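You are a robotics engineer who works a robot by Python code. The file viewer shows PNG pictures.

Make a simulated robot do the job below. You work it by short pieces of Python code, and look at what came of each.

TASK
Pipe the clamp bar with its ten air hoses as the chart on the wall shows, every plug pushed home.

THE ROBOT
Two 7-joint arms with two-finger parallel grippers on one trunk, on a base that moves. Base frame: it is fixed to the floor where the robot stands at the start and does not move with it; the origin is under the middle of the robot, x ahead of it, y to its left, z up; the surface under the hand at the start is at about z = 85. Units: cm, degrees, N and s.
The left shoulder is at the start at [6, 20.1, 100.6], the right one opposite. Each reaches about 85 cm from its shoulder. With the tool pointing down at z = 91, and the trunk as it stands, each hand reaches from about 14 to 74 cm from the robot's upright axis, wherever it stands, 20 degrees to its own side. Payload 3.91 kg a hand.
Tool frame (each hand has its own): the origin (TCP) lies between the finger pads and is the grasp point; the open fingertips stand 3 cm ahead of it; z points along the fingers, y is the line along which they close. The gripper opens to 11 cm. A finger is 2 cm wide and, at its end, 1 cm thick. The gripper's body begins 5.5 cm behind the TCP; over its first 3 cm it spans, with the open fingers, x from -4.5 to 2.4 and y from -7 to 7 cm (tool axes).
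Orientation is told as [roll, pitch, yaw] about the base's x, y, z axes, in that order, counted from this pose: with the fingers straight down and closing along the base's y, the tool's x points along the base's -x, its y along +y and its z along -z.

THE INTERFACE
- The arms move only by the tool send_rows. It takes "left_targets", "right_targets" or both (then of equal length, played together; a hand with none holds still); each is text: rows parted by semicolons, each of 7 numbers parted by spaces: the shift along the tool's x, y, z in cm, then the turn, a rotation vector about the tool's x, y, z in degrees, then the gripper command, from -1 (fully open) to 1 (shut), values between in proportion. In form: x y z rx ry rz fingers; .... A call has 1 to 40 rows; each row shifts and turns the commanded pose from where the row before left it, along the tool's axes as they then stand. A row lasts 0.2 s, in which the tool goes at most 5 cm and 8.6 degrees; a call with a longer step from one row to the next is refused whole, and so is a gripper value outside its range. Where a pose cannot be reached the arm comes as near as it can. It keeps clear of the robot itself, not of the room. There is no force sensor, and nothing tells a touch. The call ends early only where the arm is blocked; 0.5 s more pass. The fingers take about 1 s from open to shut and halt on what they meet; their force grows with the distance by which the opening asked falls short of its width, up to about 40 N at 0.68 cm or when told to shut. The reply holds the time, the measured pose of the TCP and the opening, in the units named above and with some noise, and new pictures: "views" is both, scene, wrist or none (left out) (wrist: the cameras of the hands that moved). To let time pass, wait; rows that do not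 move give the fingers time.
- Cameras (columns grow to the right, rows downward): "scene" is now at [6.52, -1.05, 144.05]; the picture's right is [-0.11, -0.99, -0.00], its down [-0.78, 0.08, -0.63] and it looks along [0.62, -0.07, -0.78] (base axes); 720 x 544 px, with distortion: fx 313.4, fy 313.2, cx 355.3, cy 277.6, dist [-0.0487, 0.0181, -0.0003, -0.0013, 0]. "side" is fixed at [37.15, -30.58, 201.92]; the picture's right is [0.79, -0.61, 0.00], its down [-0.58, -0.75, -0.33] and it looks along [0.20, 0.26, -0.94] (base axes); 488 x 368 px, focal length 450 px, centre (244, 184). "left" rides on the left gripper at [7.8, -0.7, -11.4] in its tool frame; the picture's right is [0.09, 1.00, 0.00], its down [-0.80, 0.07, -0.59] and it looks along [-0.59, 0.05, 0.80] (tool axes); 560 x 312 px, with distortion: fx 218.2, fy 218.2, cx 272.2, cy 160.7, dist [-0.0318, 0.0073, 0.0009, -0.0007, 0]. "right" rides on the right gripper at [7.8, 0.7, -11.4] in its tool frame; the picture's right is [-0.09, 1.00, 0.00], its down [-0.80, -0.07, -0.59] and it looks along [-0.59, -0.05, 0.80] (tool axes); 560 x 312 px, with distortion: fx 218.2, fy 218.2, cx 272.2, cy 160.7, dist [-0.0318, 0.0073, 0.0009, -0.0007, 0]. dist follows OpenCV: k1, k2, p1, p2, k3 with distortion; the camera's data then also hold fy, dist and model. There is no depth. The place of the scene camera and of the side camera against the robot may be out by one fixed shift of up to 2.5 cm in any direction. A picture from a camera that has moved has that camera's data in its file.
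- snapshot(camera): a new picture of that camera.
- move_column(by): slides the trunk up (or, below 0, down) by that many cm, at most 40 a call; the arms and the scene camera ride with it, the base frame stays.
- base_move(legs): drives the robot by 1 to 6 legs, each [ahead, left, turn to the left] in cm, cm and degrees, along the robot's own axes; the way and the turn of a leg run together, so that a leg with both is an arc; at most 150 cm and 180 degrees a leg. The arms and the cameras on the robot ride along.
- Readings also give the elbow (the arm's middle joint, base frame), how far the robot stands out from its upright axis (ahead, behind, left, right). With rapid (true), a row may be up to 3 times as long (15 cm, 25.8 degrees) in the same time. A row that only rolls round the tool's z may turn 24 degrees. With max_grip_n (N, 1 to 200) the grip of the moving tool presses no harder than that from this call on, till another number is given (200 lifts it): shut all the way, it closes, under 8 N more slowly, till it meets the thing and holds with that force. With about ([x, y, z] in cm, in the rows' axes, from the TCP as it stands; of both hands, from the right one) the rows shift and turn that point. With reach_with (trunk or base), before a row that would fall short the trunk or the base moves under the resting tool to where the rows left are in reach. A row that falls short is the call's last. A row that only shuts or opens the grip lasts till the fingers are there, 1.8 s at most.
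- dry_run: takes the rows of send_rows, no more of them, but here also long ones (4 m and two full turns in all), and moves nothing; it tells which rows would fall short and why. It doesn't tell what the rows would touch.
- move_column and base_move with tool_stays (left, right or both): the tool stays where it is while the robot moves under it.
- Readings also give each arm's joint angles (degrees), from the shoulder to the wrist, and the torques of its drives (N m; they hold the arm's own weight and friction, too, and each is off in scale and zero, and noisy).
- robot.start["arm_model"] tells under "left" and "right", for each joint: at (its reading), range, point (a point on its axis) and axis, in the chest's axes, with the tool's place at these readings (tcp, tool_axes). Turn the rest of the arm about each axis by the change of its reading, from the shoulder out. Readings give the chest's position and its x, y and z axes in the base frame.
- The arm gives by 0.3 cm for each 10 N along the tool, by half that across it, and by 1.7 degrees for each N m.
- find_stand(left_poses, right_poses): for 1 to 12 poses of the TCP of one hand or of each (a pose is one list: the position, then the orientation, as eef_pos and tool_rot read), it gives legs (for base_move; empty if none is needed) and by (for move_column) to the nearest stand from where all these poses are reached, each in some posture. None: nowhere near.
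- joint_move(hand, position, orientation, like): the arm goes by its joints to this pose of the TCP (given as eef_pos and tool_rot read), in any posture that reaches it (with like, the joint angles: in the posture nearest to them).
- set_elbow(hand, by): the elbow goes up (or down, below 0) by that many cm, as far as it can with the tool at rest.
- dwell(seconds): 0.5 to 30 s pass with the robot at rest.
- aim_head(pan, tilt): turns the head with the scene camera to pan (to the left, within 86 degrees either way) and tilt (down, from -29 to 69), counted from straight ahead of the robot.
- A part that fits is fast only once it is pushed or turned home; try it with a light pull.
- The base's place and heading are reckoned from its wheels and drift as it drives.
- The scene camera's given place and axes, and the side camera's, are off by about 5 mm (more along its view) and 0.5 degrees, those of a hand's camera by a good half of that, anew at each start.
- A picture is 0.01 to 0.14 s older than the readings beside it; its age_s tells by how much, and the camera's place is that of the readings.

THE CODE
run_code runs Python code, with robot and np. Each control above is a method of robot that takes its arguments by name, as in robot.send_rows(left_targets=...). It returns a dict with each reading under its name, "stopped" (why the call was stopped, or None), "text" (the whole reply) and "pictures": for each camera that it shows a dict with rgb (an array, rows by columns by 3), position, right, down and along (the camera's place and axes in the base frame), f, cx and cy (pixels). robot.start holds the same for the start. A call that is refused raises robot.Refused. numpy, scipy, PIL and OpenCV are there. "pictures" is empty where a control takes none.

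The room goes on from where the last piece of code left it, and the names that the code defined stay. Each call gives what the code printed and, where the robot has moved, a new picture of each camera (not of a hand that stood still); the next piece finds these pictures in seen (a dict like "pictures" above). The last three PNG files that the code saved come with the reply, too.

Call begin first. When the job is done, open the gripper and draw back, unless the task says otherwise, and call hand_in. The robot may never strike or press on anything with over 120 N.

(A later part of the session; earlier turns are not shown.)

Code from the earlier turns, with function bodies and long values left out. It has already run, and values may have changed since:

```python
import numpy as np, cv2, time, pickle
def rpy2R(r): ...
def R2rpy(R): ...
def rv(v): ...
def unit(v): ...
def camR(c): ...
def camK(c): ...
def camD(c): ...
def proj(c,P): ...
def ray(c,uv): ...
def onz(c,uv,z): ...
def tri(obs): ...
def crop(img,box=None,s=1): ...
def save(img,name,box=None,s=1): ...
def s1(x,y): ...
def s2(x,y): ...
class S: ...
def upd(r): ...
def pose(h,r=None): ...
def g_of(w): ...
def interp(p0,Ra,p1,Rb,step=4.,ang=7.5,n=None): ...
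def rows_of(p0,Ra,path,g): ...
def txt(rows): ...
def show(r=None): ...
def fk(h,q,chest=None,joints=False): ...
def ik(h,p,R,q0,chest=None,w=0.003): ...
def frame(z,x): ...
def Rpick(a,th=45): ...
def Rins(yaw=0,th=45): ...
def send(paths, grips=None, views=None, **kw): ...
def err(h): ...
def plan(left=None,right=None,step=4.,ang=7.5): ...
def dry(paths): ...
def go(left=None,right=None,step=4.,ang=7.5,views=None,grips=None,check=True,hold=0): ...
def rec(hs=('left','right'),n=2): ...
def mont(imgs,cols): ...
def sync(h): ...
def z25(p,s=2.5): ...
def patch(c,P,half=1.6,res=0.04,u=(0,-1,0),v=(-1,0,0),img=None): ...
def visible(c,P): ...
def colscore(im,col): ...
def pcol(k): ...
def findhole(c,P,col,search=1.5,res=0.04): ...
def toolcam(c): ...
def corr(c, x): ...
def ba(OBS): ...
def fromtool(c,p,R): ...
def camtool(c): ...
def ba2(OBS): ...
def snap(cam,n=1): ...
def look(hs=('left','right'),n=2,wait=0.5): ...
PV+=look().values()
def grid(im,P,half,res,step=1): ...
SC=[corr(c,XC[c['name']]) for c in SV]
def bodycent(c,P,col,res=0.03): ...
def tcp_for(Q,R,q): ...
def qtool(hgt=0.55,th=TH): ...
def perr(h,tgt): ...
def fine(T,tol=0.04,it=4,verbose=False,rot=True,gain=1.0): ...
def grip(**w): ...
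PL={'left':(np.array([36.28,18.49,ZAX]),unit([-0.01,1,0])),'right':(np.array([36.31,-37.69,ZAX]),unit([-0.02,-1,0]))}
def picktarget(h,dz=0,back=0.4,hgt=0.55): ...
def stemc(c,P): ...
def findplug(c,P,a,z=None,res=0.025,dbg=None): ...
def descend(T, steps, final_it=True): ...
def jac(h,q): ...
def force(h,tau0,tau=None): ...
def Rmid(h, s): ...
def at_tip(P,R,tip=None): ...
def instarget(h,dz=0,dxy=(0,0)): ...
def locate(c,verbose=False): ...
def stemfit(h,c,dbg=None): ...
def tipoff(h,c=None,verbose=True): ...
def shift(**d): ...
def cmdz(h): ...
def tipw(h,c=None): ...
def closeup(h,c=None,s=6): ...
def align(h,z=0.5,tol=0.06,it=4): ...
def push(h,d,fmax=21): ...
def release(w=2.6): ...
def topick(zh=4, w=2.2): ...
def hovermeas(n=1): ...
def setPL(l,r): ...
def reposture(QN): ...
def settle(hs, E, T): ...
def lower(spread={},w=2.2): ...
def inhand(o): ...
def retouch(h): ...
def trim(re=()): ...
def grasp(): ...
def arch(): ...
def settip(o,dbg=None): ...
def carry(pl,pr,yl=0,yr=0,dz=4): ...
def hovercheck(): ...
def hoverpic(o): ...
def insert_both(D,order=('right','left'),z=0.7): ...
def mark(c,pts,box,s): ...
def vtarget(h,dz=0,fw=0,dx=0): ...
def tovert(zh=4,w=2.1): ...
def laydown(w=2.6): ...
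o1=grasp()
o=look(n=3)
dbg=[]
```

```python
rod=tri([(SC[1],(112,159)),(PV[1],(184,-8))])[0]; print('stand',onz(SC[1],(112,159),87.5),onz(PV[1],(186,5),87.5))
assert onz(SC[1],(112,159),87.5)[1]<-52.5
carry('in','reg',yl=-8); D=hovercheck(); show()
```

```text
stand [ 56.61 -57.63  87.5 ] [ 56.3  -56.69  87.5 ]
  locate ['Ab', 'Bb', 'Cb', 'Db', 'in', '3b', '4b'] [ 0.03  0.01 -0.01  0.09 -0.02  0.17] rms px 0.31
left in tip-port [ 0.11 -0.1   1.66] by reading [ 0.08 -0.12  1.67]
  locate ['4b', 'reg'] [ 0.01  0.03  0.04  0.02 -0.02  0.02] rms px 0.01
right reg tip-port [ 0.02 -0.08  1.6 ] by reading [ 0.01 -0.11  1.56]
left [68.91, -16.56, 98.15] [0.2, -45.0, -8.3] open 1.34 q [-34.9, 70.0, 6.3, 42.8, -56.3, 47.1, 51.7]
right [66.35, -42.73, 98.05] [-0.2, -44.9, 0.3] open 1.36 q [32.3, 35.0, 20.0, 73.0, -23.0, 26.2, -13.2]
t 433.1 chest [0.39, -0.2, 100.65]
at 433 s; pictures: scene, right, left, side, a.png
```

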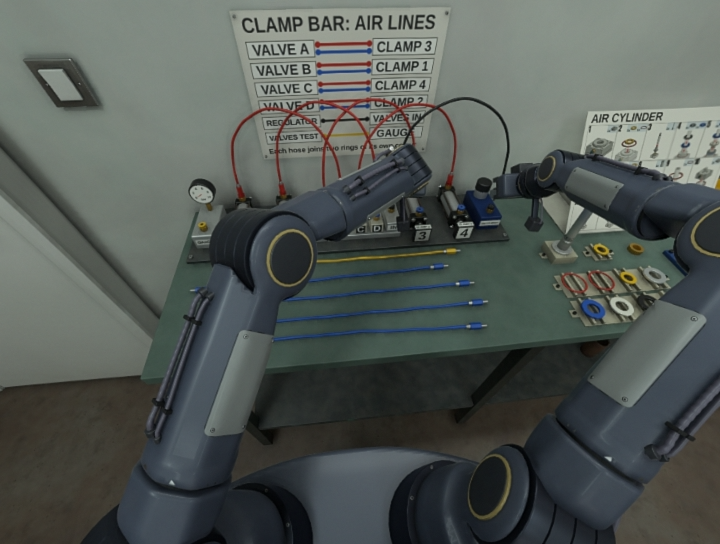

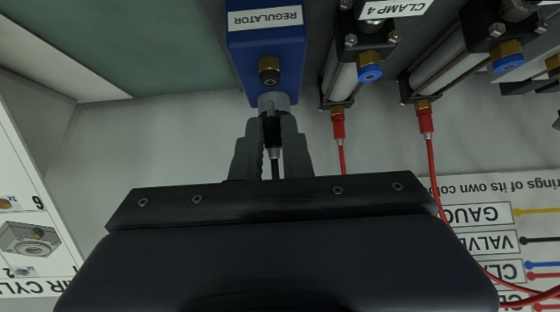

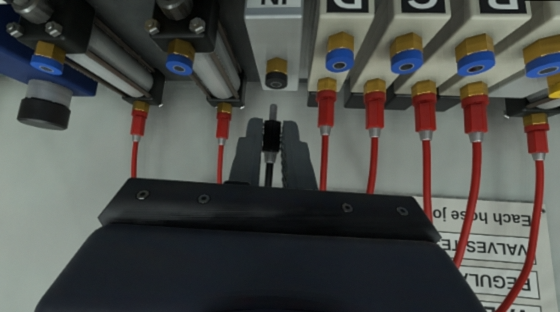

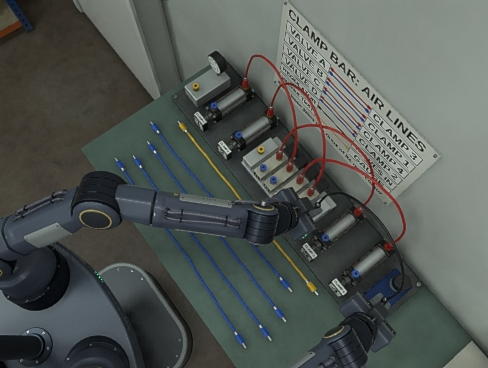

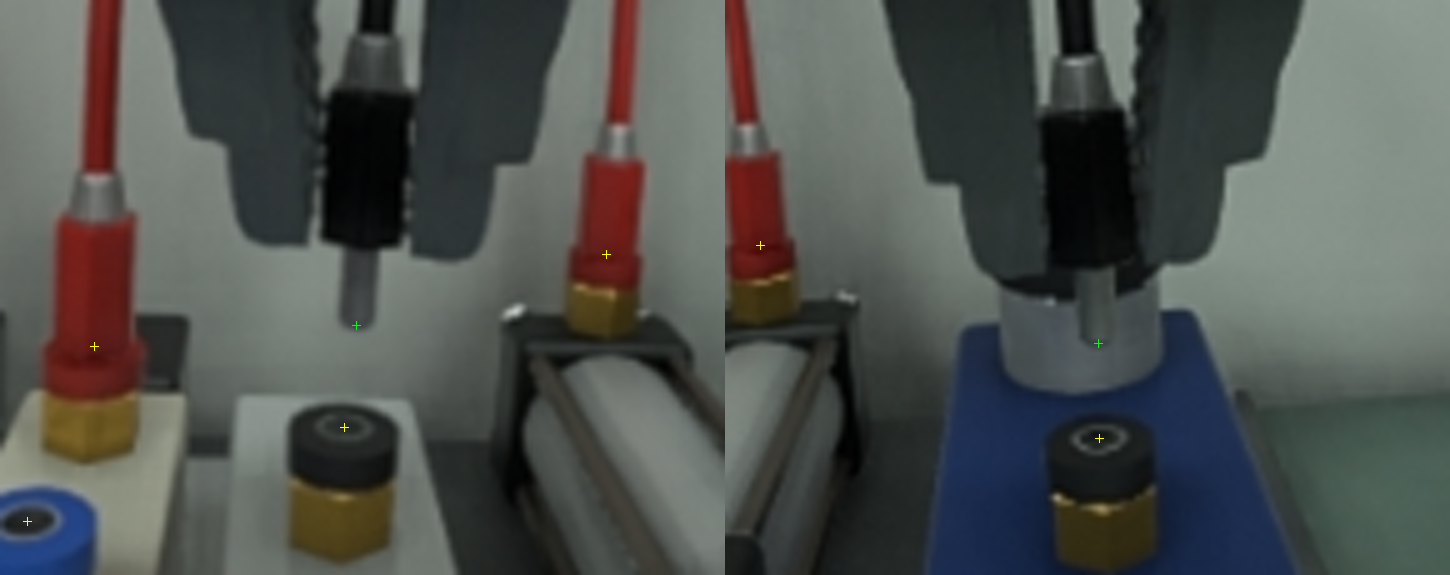

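```python
insert_both(D)
```

```text
align right [ 0.09 -0.01  0.6 ] ['3b', '4b', 'reg']
  align right [0.   0.02 0.71] ['3b', '4b', 'reg']
  z  [-0.02 -0.11 -0.49 -0.4  -0.75 -0.85 -0.97 -1.02 -1.43 -1.43 -1.44 -1.44 -1.27]
  Fz [ 1.  2.  3.  5.  5.  8. 10. 13.  9. 13. 18. 20. 24.]
  Fx [-2. -1.  1. -2. -2. -3. -4. -5. -3. -5. -5. -5. -2.]
  Fy [ 1.  1.  0.  1.  2.  1.  1.  1.  1.  2.  1.  1. -0.]
  pushed z -1.27; pull -9.1 N z -1.30 ok=True
  align left [0.08 0.04 0.74] ['Ab', 'Bb', 'Cb', 'Db', 'in', '3b']
  align left [0.01 0.04 0.73] ['Ab', 'Bb', 'Cb', 'Db', 'in', '3b']
  z  [ 0.04 -0.24 -0.46 -0.64 -0.77 -0.82 -0.95 -1.01 -1.43 -1.43 -1.43 -1.44]
  Fz [ 0.  1.  3.  2.  4.  9. 10. 14. 11. 15. 19. 22.]
  Fx [-0. -1. -1.  1.  1. -4. -1. -1. -1. -1. -3. -2.]
  Fy [-0.  0.  1. -1. -1.  1.  1.  1.  1.  1.  4.  2.]
  pushed z -1.44; pull -6.6 N z -1.40 ok=True
{'right': np.True_, 'left': np.True_}
at 459 s; pictures: scene, right, left, side, a.png
```

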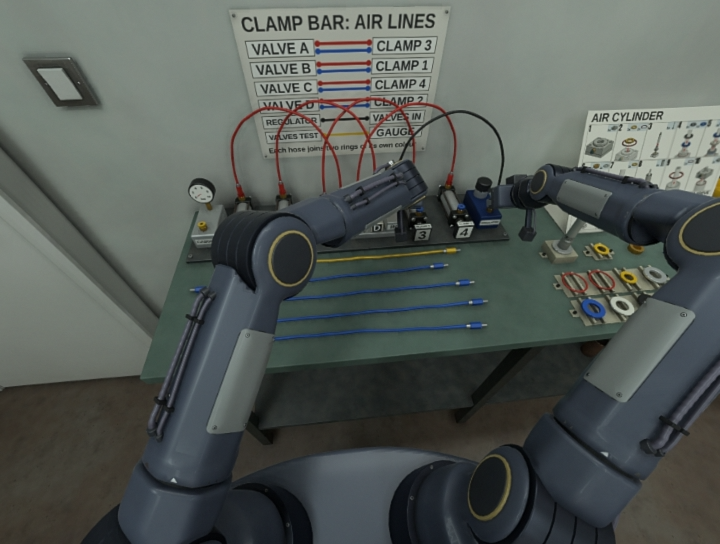

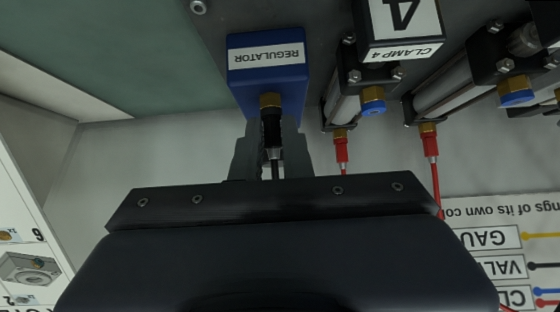

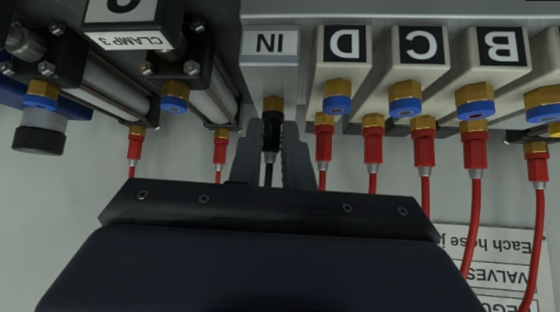

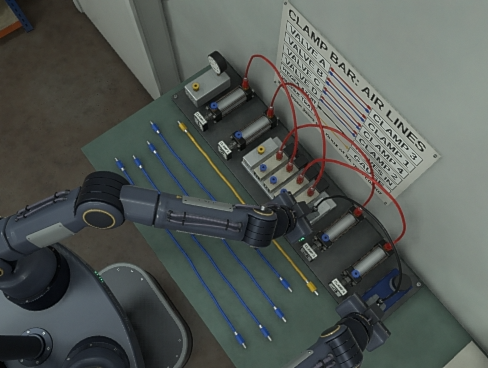

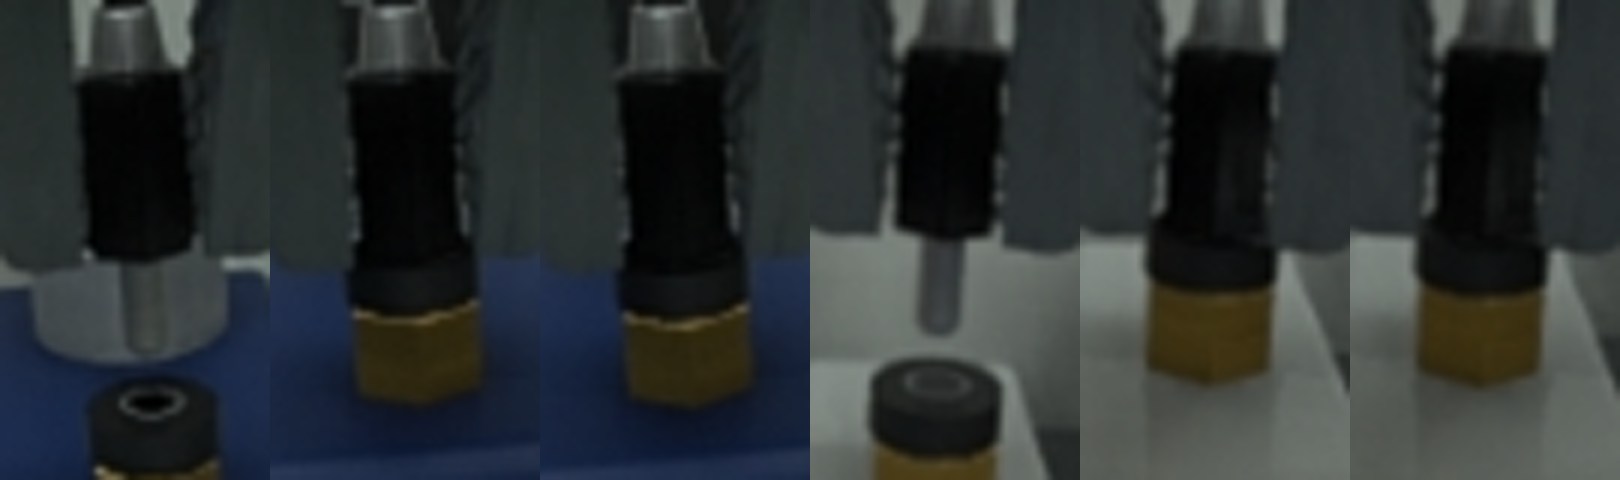

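```python
release(2.3)
o=look(); r1=np.vstack([crop(o[h]['rgb'],(0,0,560,200),2.5)[::-1,::-1] for h in o]); save(r1,'b.png')
setPL((59.8,25.35),(59.75,-30.6))
tovert(4,2.1); show()
o,dbg=hovermeas()
save(np.hstack([grid(patch(o[h],PL[h][0],5,0.02),PL[h][0],5,0.02,1) for h in o]),'a.png')
```

```text
left [59.77, 25.25, 91.84] [-0.1, 0.0, -89.9] open 2.12 q [5.8, 46.1, 9.7, 64.0, -28.4, 72.8, -79.7]
right [59.73, -30.67, 91.97] [0.3, 0.1, 90.0] open 2.14 q [22.9, 49.0, 34.7, 61.8, -46.5, 80.1, -77.6]
t 471.2 chest [0.29, 0.03, 100.57]
left [59.58 25.22 85.67] [0.01 1.   0.  ] 3.66 moved [-0.22 -0.13  0.  ]
right [ 59.7  -30.37  85.67] [ 0.01 -1.    0.  ] 3.71 moved [-0.05  0.23  0.  ]
at 472 s; pictures: scene, right, left, side, b.png, a.png
```

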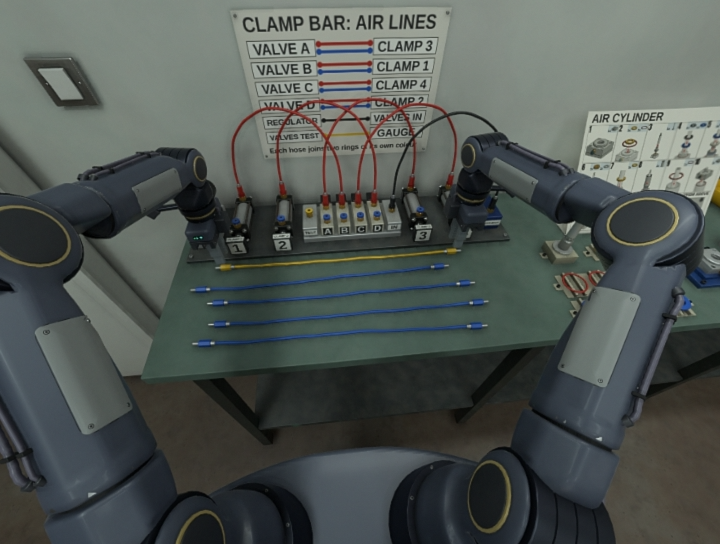

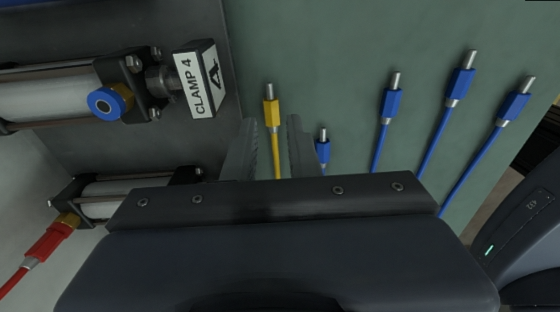

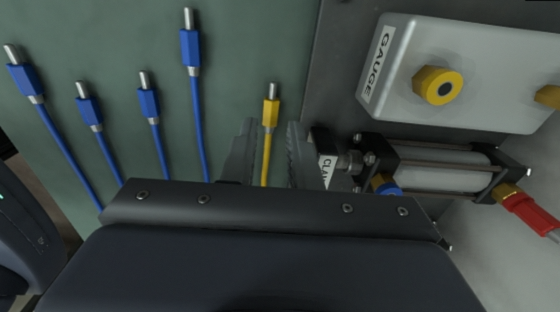

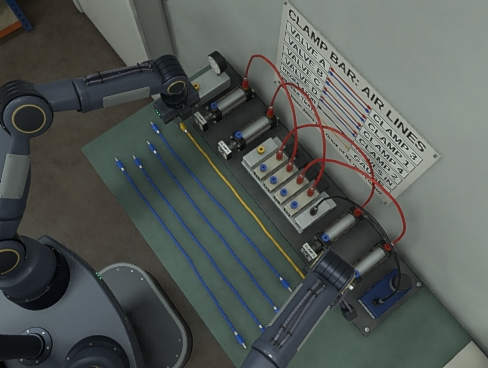

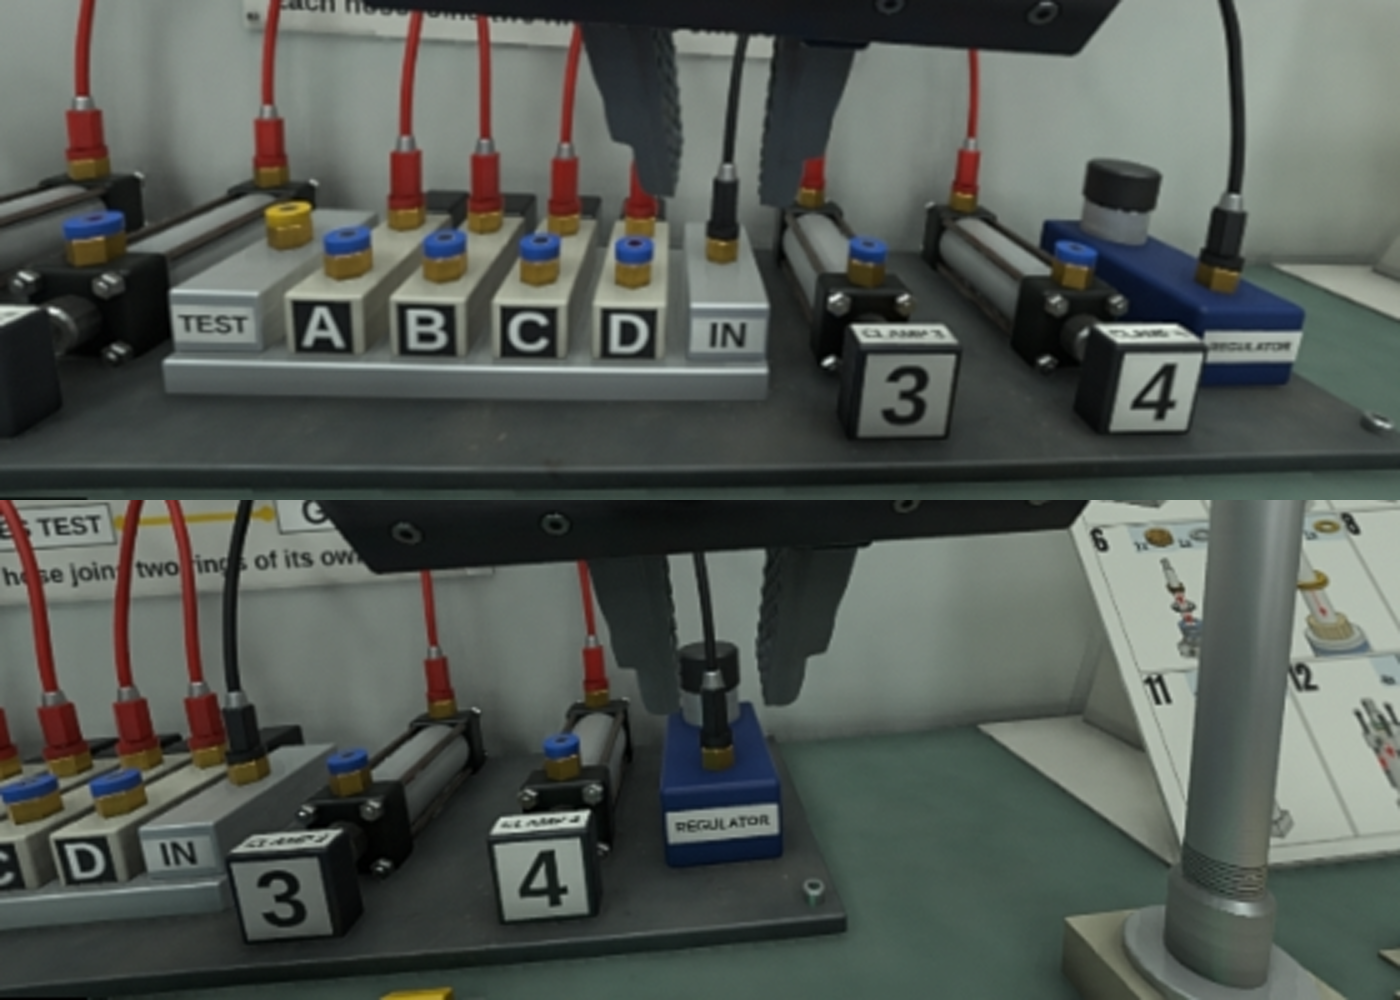

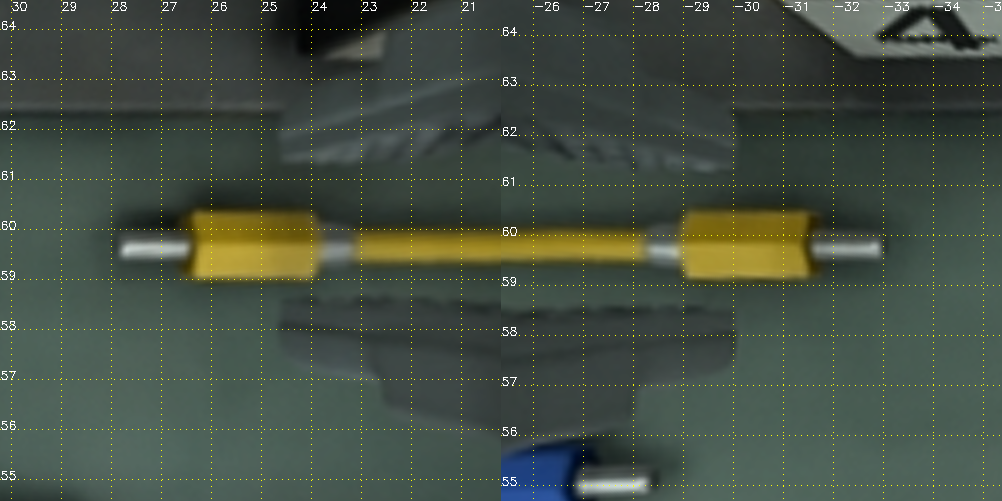

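```python
setPL((59.68,25.4),(59.75,-30.5))
T={h:vtarget(h,0.1) for h in PL}
E=descend(T,[3,2,1.2]); t0={h:np.array(S.last[h+'_joint torques']) for h in T}
eb={h:np.mean(E[h],0) for h in T}
for dz in(0.7,0.3,0.0):
    go(**{h:(T[h][0]+[0,0,dz]-eb[h][:3],None) for h in T},check=False,hold=1); F=[force(h,t0[h]) for h in T]; print(F)
    assert max(f[2] for f in F)<5
o1=grasp()
go(left=(S.cmd['left'][0]+[-1,0,3],None),right=(S.cmd['right'][0]+[-1,0,3],None),step=1.5)
setPL((46.25,17.9),(46.4,-38.0))
go(left=(vtarget('left',5)[0]-[0,.15,0],vtarget('left')[1]),right=(vtarget('right',5)[0]+[0,.15,0],vtarget('right')[1]),step=1.5)
o=look()
save(inhand(o1),'b.png')
save(np.hstack([grid(patch(o[h],PL[h][0]+[0,0,-0.3],7,0.02),PL[h][0],7,0.02,1) for h in o]),'a.png')
```

```text
[array([ 1.09, -0.27, -1.54]), array([ 1.47,  0.26, -1.46])]
[array([ 0.79, -0.55, -1.29]), array([ 1.85,  0.55, -1.22])]
[array([-0.2, -0.6, -0.3]), array([ 2.62,  0.5 , -1.99])]
  openings 1.33 1.34
at 483 s; pictures: scene, right, left, side, b.png, a.png
```

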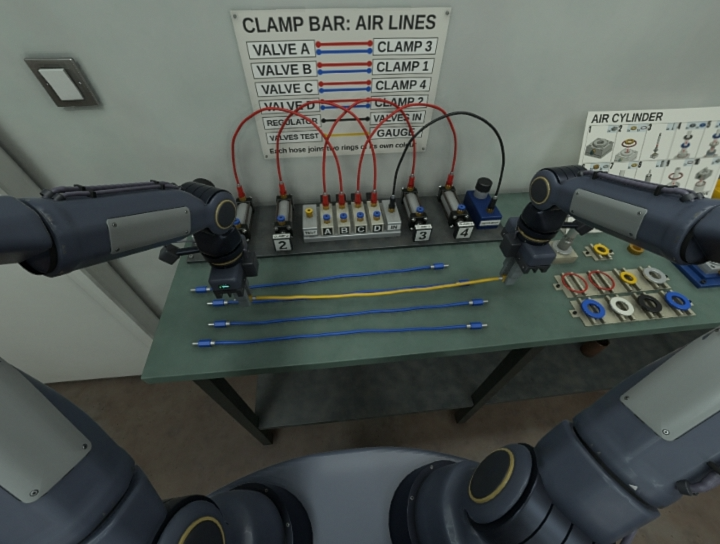

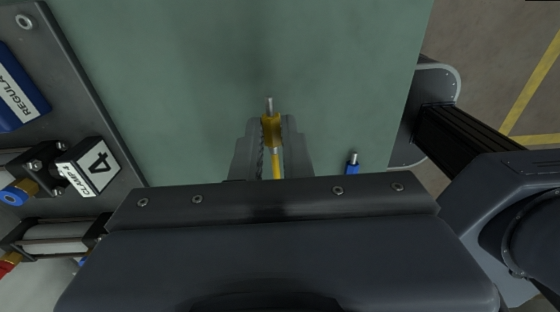

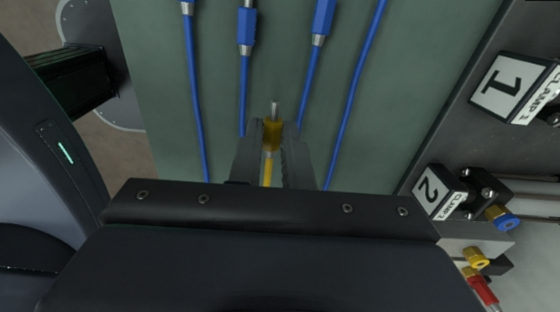

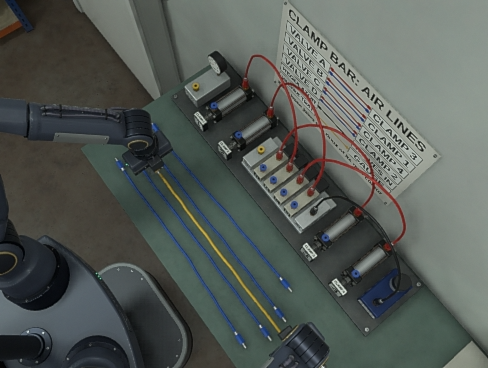

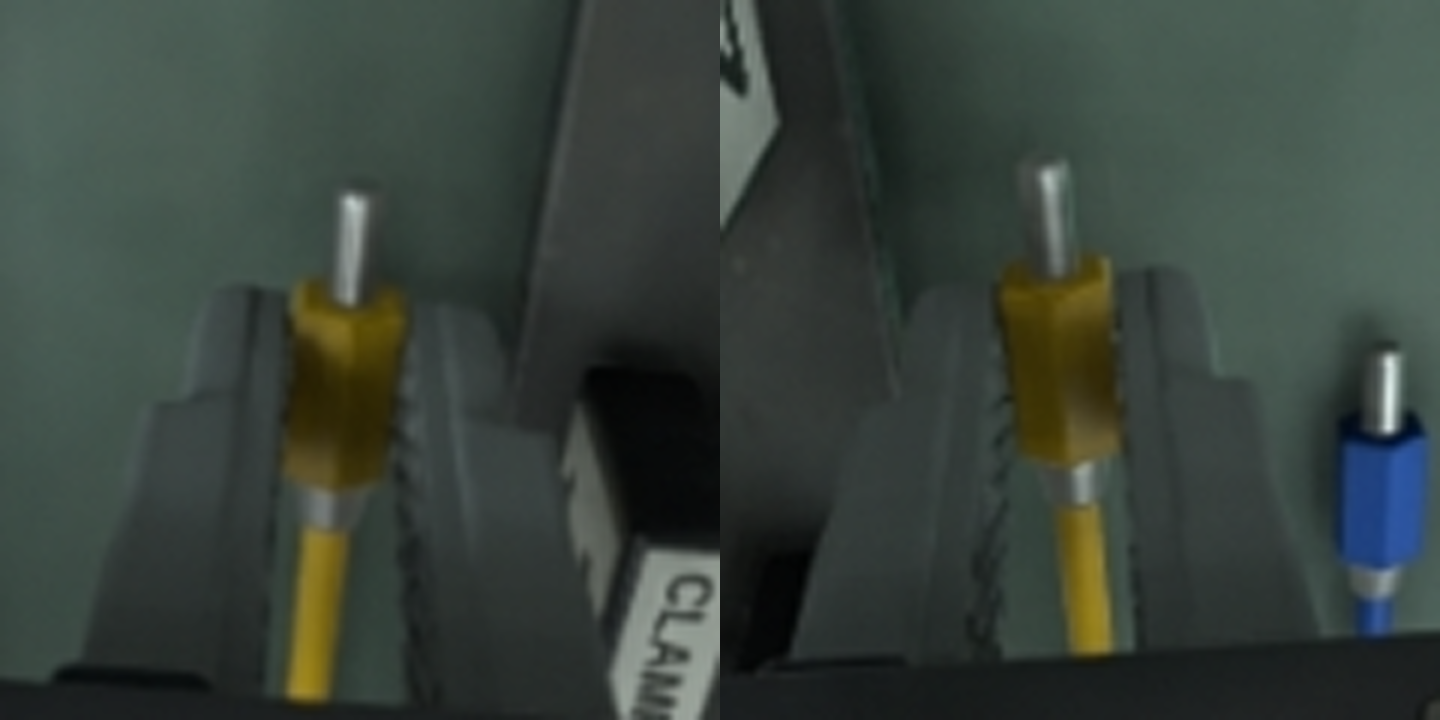

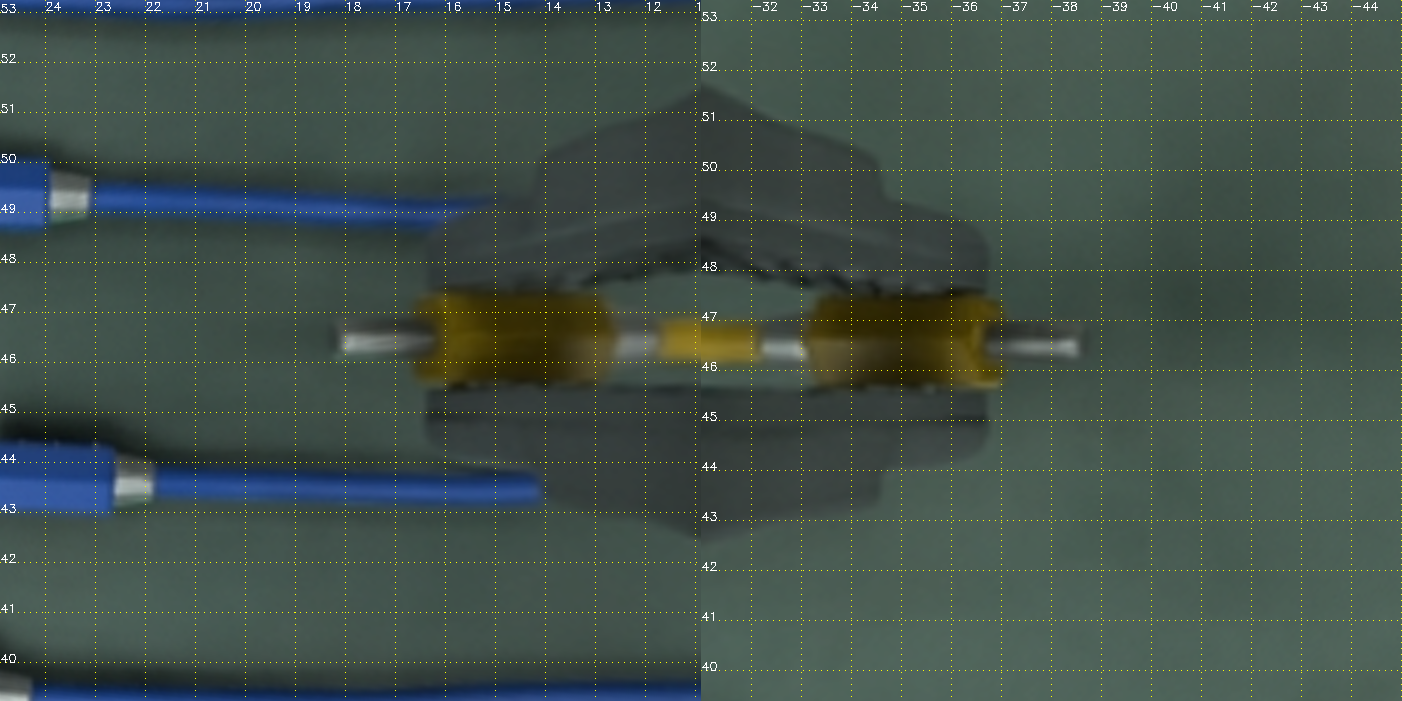

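```python
laydown(2.4); show()
o,dbg=hovermeas(); hoverpic(o)
```

```text
[array([ 1.08, -0.58, -2.09]), array([-1.65, -0.07,  1.53])]
[array([ 0.27,  0.63, -1.71]), array([-0.63, -2.07,  1.25])]
[array([ 1.05,  0.85, -0.9 ]), array([ 1.58, -1.31, -1.27])]
left [46.13, 16.03, 91.69] [-0.1, 45.3, -90.0] open 2.23 q [-25.4, 46.7, 0.9, 93.8, -55.4, 86.4, -34.6]
right [46.22, -36.14, 91.95] [0.6, 44.9, 90.8] open 2.22 q [18.2, 35.3, 25.9, 103.0, -80.5, 84.7, -44.3]
t 496.4 chest [0.28, -0.12, 100.46]
left [46.14 18.06 85.67] [0.02 1.   0.  ] 3.47 moved [-0.11  0.16  0.  ]
right [ 46.24 -37.98  85.67] [ 0.01 -1.    0.  ] 3.54 moved [-0.16  0.02  0.  ]
at 497 s; pictures: scene, right, left, side, a.png
```

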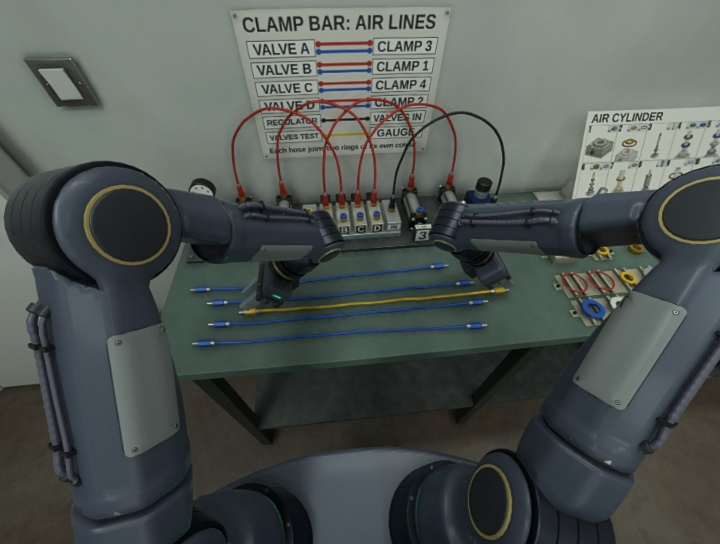

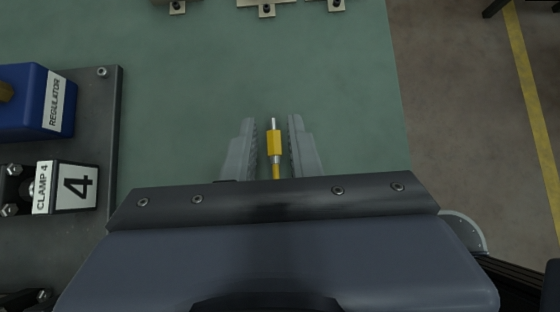

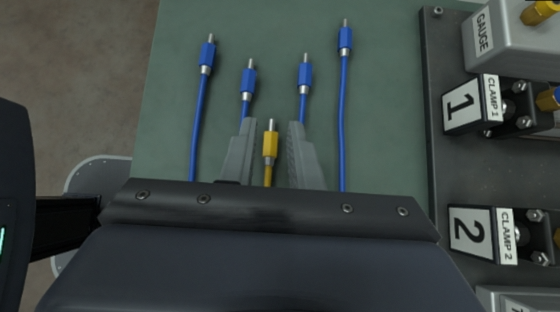

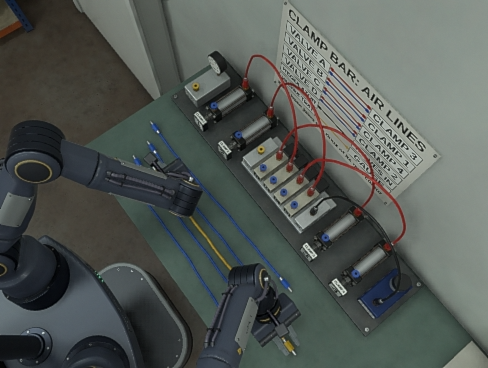

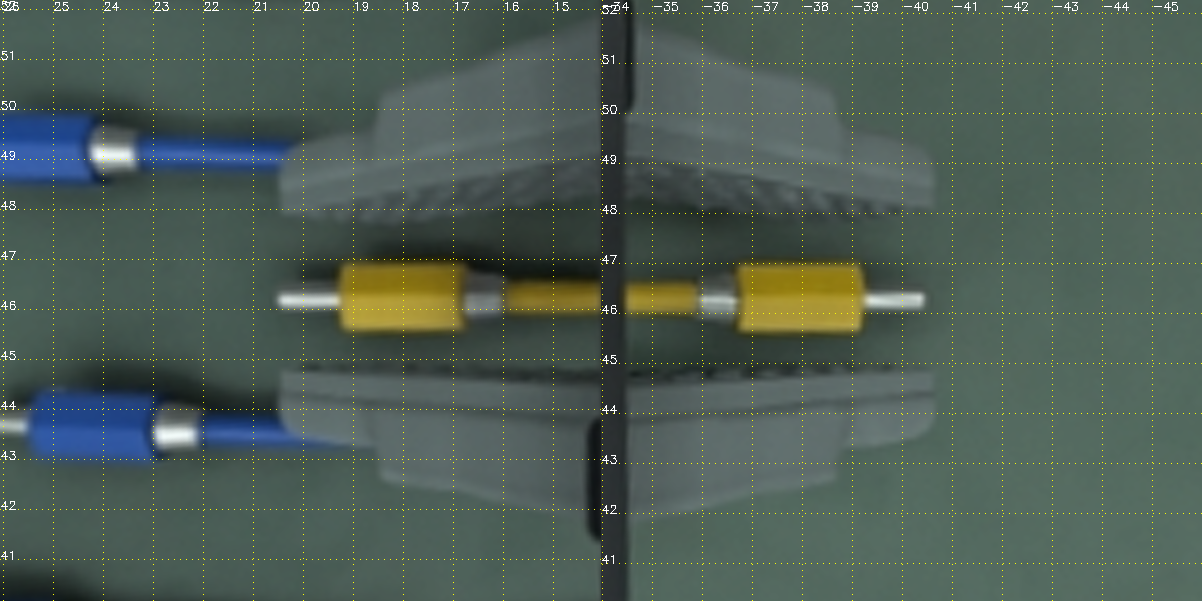

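```python
print(lower()); trim(); o1=grasp(); arch(); o=look(n=3); show()
dbg=[]; settip(o,dbg)
save(inhand(o1),'c.png'); save(np.hstack(dbg),'b.png',s=3)
carry('gauge','test',yr=8); D=hovercheck(); show()
```

```text
touch left -0.17 2.2
  touch right -0.41 4.8
{'left': np.float64(-0.11493532929055232), 'right': np.float64(-0.2888497009881891)}
  trim left axial 0.10 lateral 0.14 up 0.09
  trim right axial -0.11 lateral -0.00 up -0.08
  openings 1.34 1.32
left [51.96, 5.0, 105.74] [0.6, -45.0, -0.3] open 1.34 q [-39.3, 21.6, -6.7, 104.1, -62.6, 39.5, 70.7]
right [52.1, -24.77, 105.68] [-0.3, -45.0, 0.4] open 1.32 q [19.9, 6.5, 26.4, 109.9, -50.7, 27.2, 35.0]
t 517.5 chest [0.15, -0.1, 100.71]
  stem left -0.01 0.4 0.56
  stem right 0.01 0.15 0.6
  locate ['gauge', '1b'] [ 0.06  0.14 -0.02  0.05 -0.03  0.11] rms px 0.04
left gauge tip-port [0.05 0.19 1.58] by reading [-0.02  0.05  1.6 ]
  locate ['1b', '2b', 'test', 'Ab', 'Bb', 'Cb'] [-0.08  0.04 -0.04  0.04  0.06  0.12] rms px 0.06
right test tip-port [ 0.1  -0.01  1.44] by reading [ 0.18 -0.05  1.48]
left [66.3, 30.51, 98.28] [-0.1, -44.8, 0.0] open 1.34 q [4.1, 31.8, -4.0, 83.8, -23.3, 18.3, 4.1]
right [69.04, 4.3, 97.92] [-0.3, -44.7, 7.8] open 1.32 q [-12.6, 58.1, 29.7, 65.6, -81.6, 47.4, 59.3]
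t 527.6 chest [0.27, 0.14, 100.58]
at 528 s; pictures: scene, right, left, side, c.png, b.png, a.png
```

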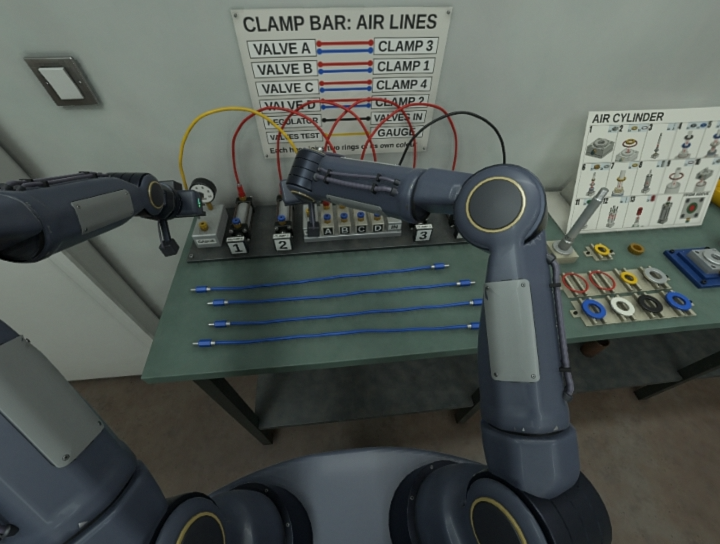

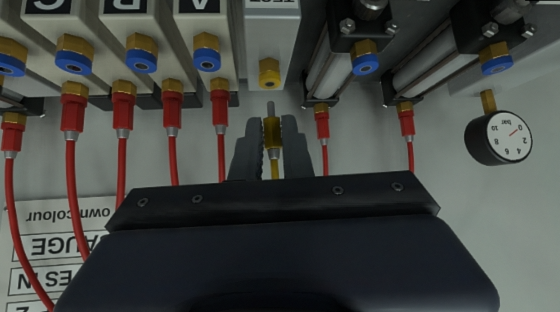

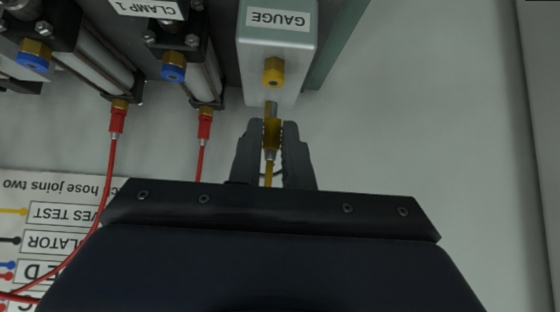

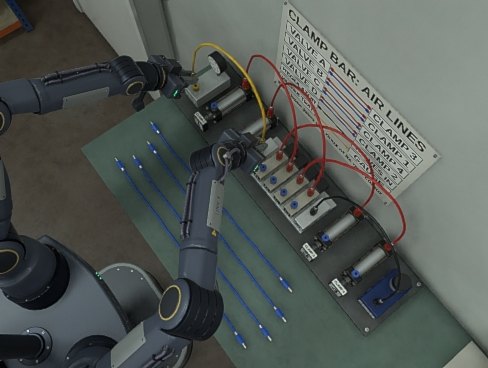

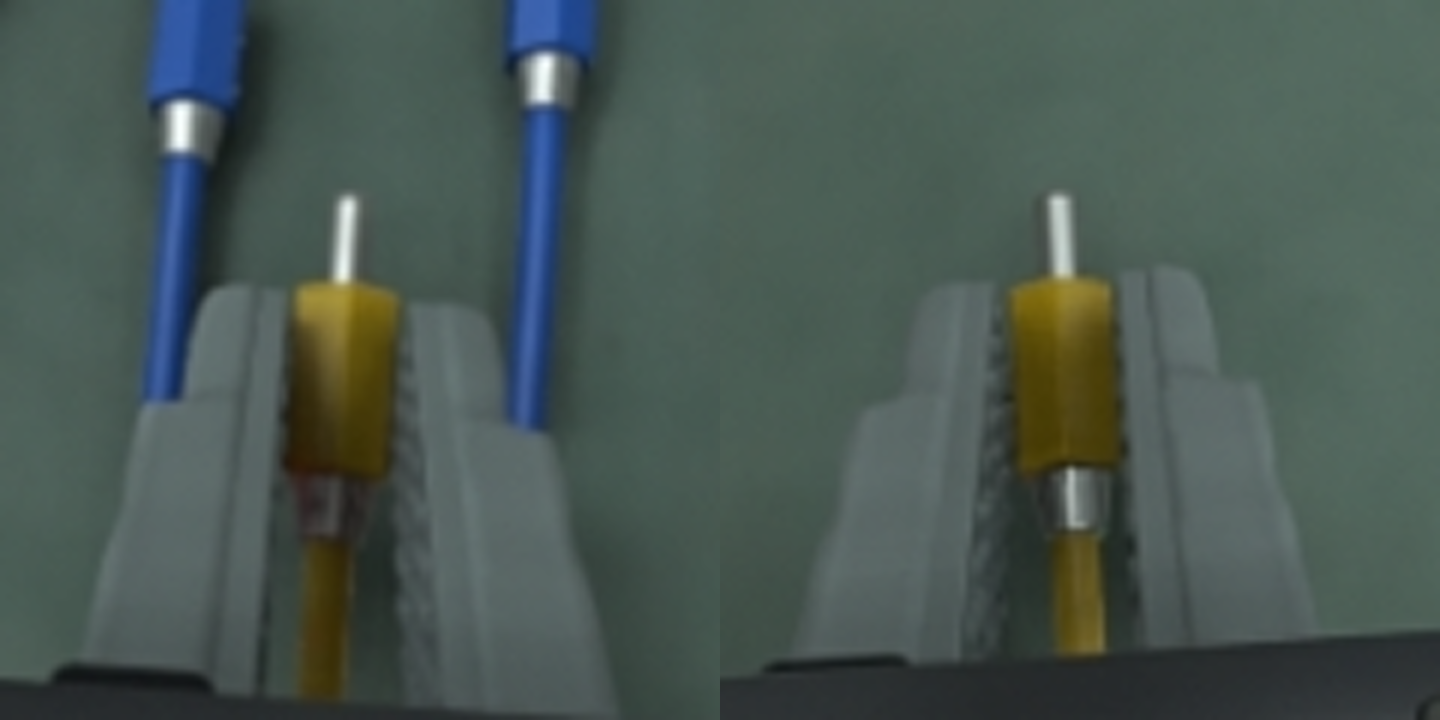

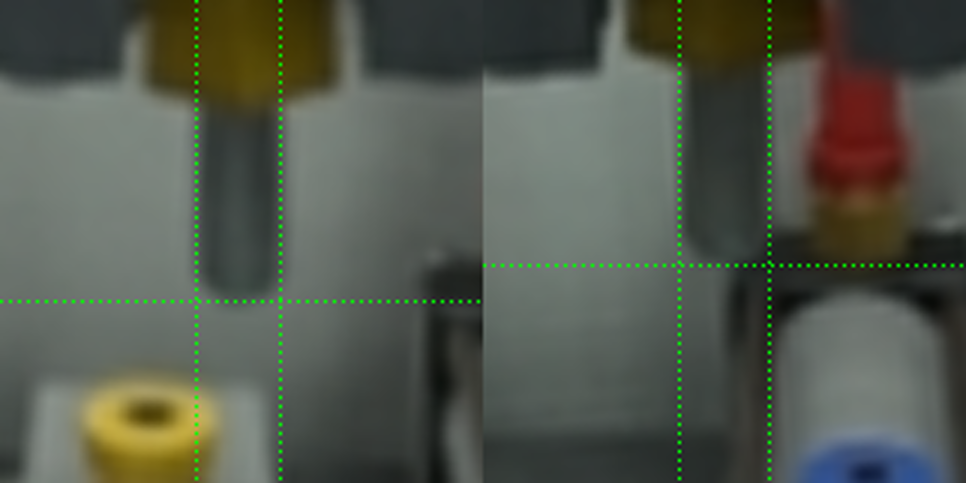

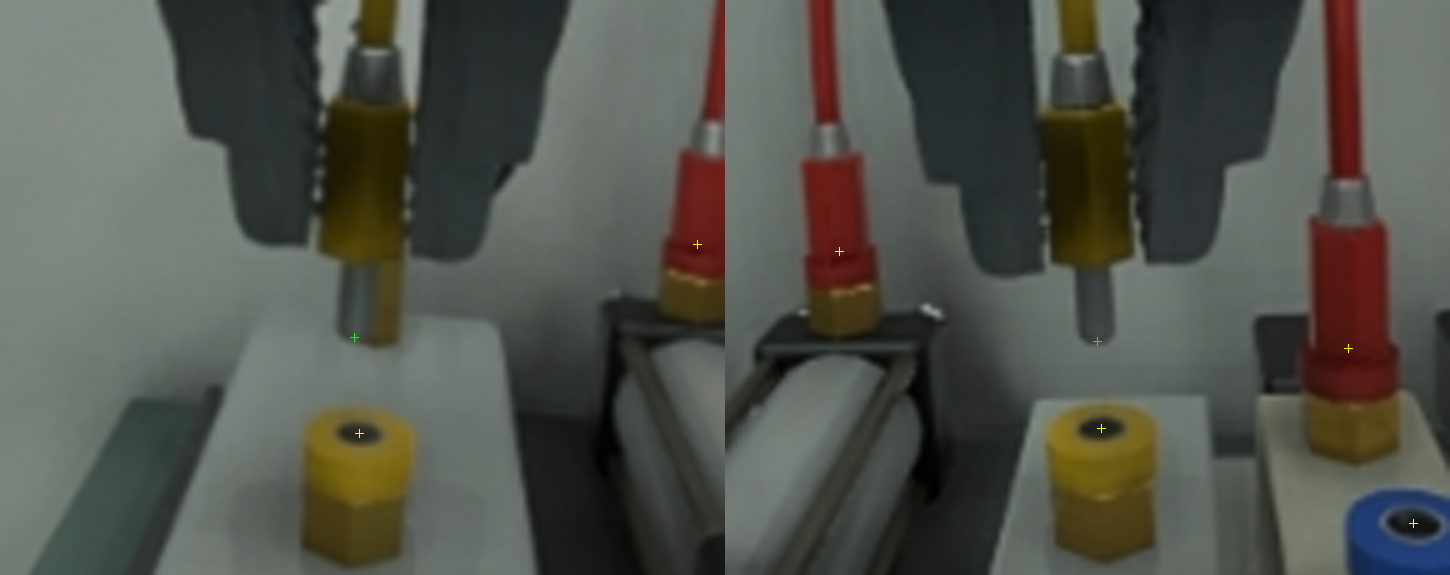

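```python
insert_both(D)
```

```text
align right [-0.02 -0.02  0.73] ['1b', '2b', 'test', 'Ab', 'Bb', 'Cb']
  z  [-0.02 -0.18 -0.32 -0.59 -0.72 -0.8  -0.89 -0.93 -1.28 -1.28 -1.28 -1.28]
  Fz [-0.  1.  3.  6.  5.  8.  9. 13. 10. 14. 18. 23.]
  Fx [ 1.  1. -2. -2. -1. -4.  1. -1. -1.  1. -2. -2.]
  Fy [ 1.  1.  1.  0.  1. -2.  1. -1.  1.  0. -2. -0.]
  pushed z -1.28; pull -9.4 N z -1.33 ok=True
  align left [0.07 0.03 0.69] ['gauge', '1b', '2b']
  align left [ 0.06 -0.02  0.67] ['gauge', '1b', '2b']
  z  [ 0.08 -0.24 -0.35 -0.48 -0.86 -0.84 -1.03 -1.12 -1.44 -1.45 -1.44 -1.45]
  Fz [-0.  2.  3.  4.  4.  6. 10. 14. 11. 17. 20. 25.]
  Fx [ 0. -0.  1.  0.  1.  4. -0. -2. -0. -4. -4. -5.]
  Fy [-0.  1.  0. -1.  0.  1.  1.  1.  1. -1. -1.  1.]
  pushed z -1.45; pull -8.1 N z -1.35 ok=True
{'right': np.True_, 'left': np.True_}
at 552 s; pictures: scene, right, left, side, a.png
```

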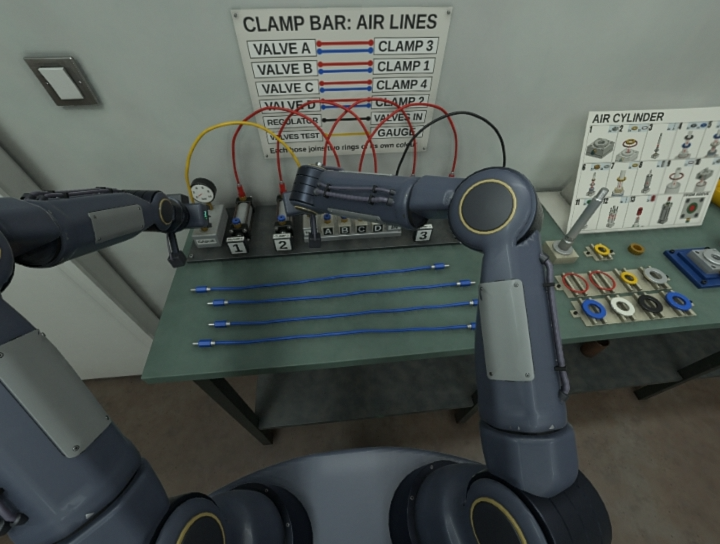

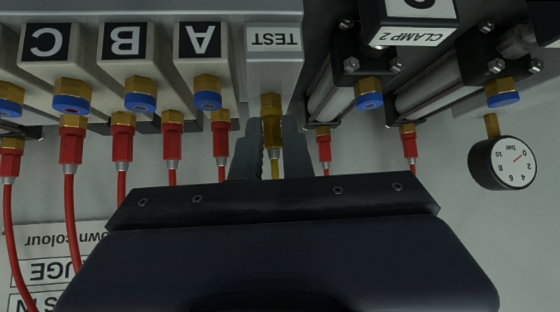

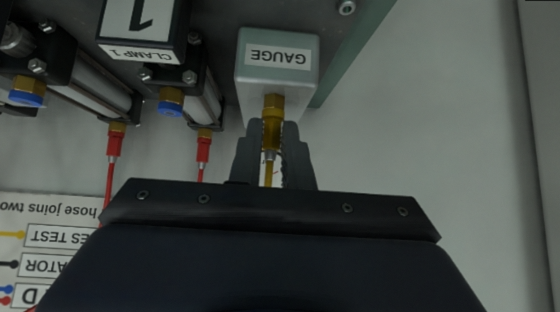

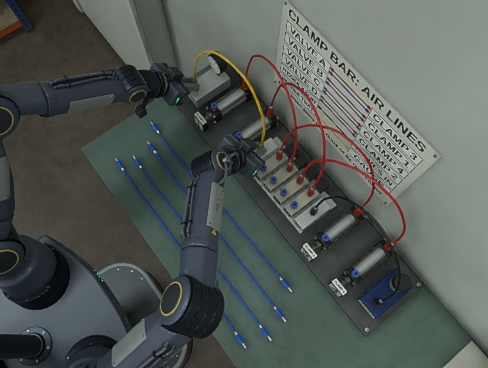

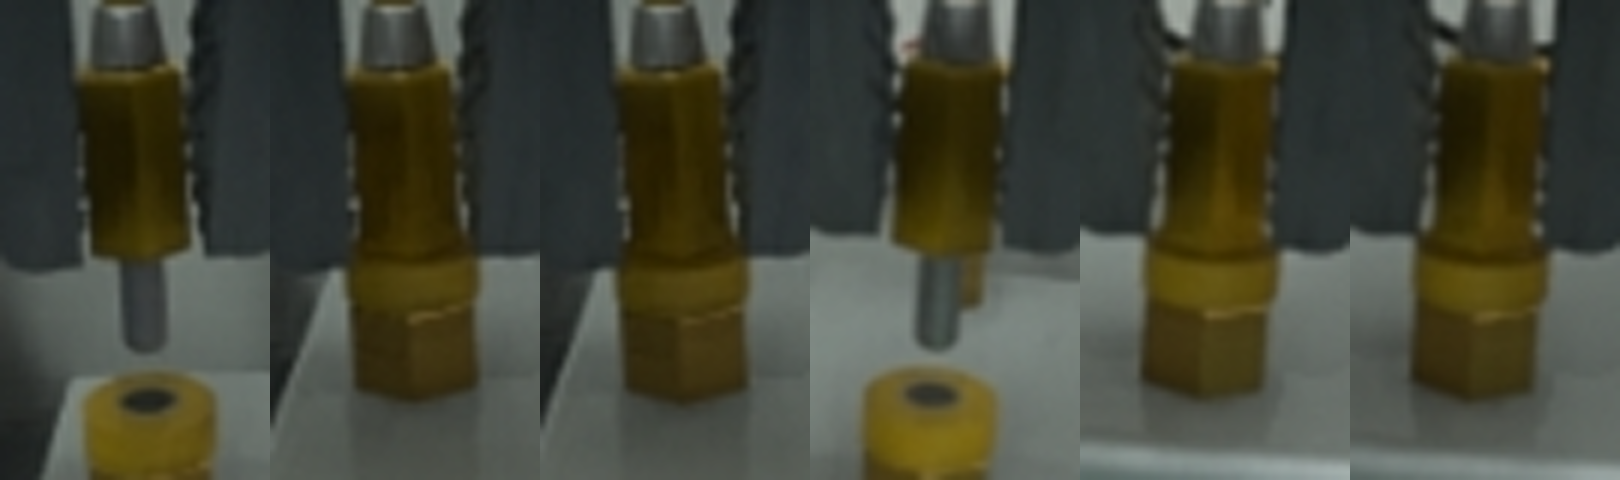

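```python
release(2.3)
o=look(); r1=np.vstack([crop(o[h]['rgb'],(0,0,560,200),2.5)[::-1,::-1] for h in o]); save(r1,'b.png')
setPL((53.5,30.1),(55.05,-26.1))
topick(); show()
o,dbg=hovermeas(); hoverpic(o)
```

```text
left [53.37, 28.31, 91.7] [-0.4, 45.2, -90.4] open 2.23 q [-13.2, 45.9, -5.6, 85.0, -62.0, 78.2, -50.6]
right [54.96, -24.17, 91.72] [0.5, 45.1, 90.4] open 2.23 q [2.6, 53.6, 27.3, 78.8, -78.8, 97.8, -44.6]
t 565.2 chest [0.24, 0.05, 100.52]
left [53.25 29.99 85.67] [0.05 1.   0.  ] 3.52 moved [-0.25 -0.11  0.  ]
right [ 54.89 -25.91  85.67] [ 0.04 -1.    0.  ] 3.5 moved [-0.16  0.19  0.  ]
at 566 s; pictures: scene, right, left, side, b.png, a.png
```

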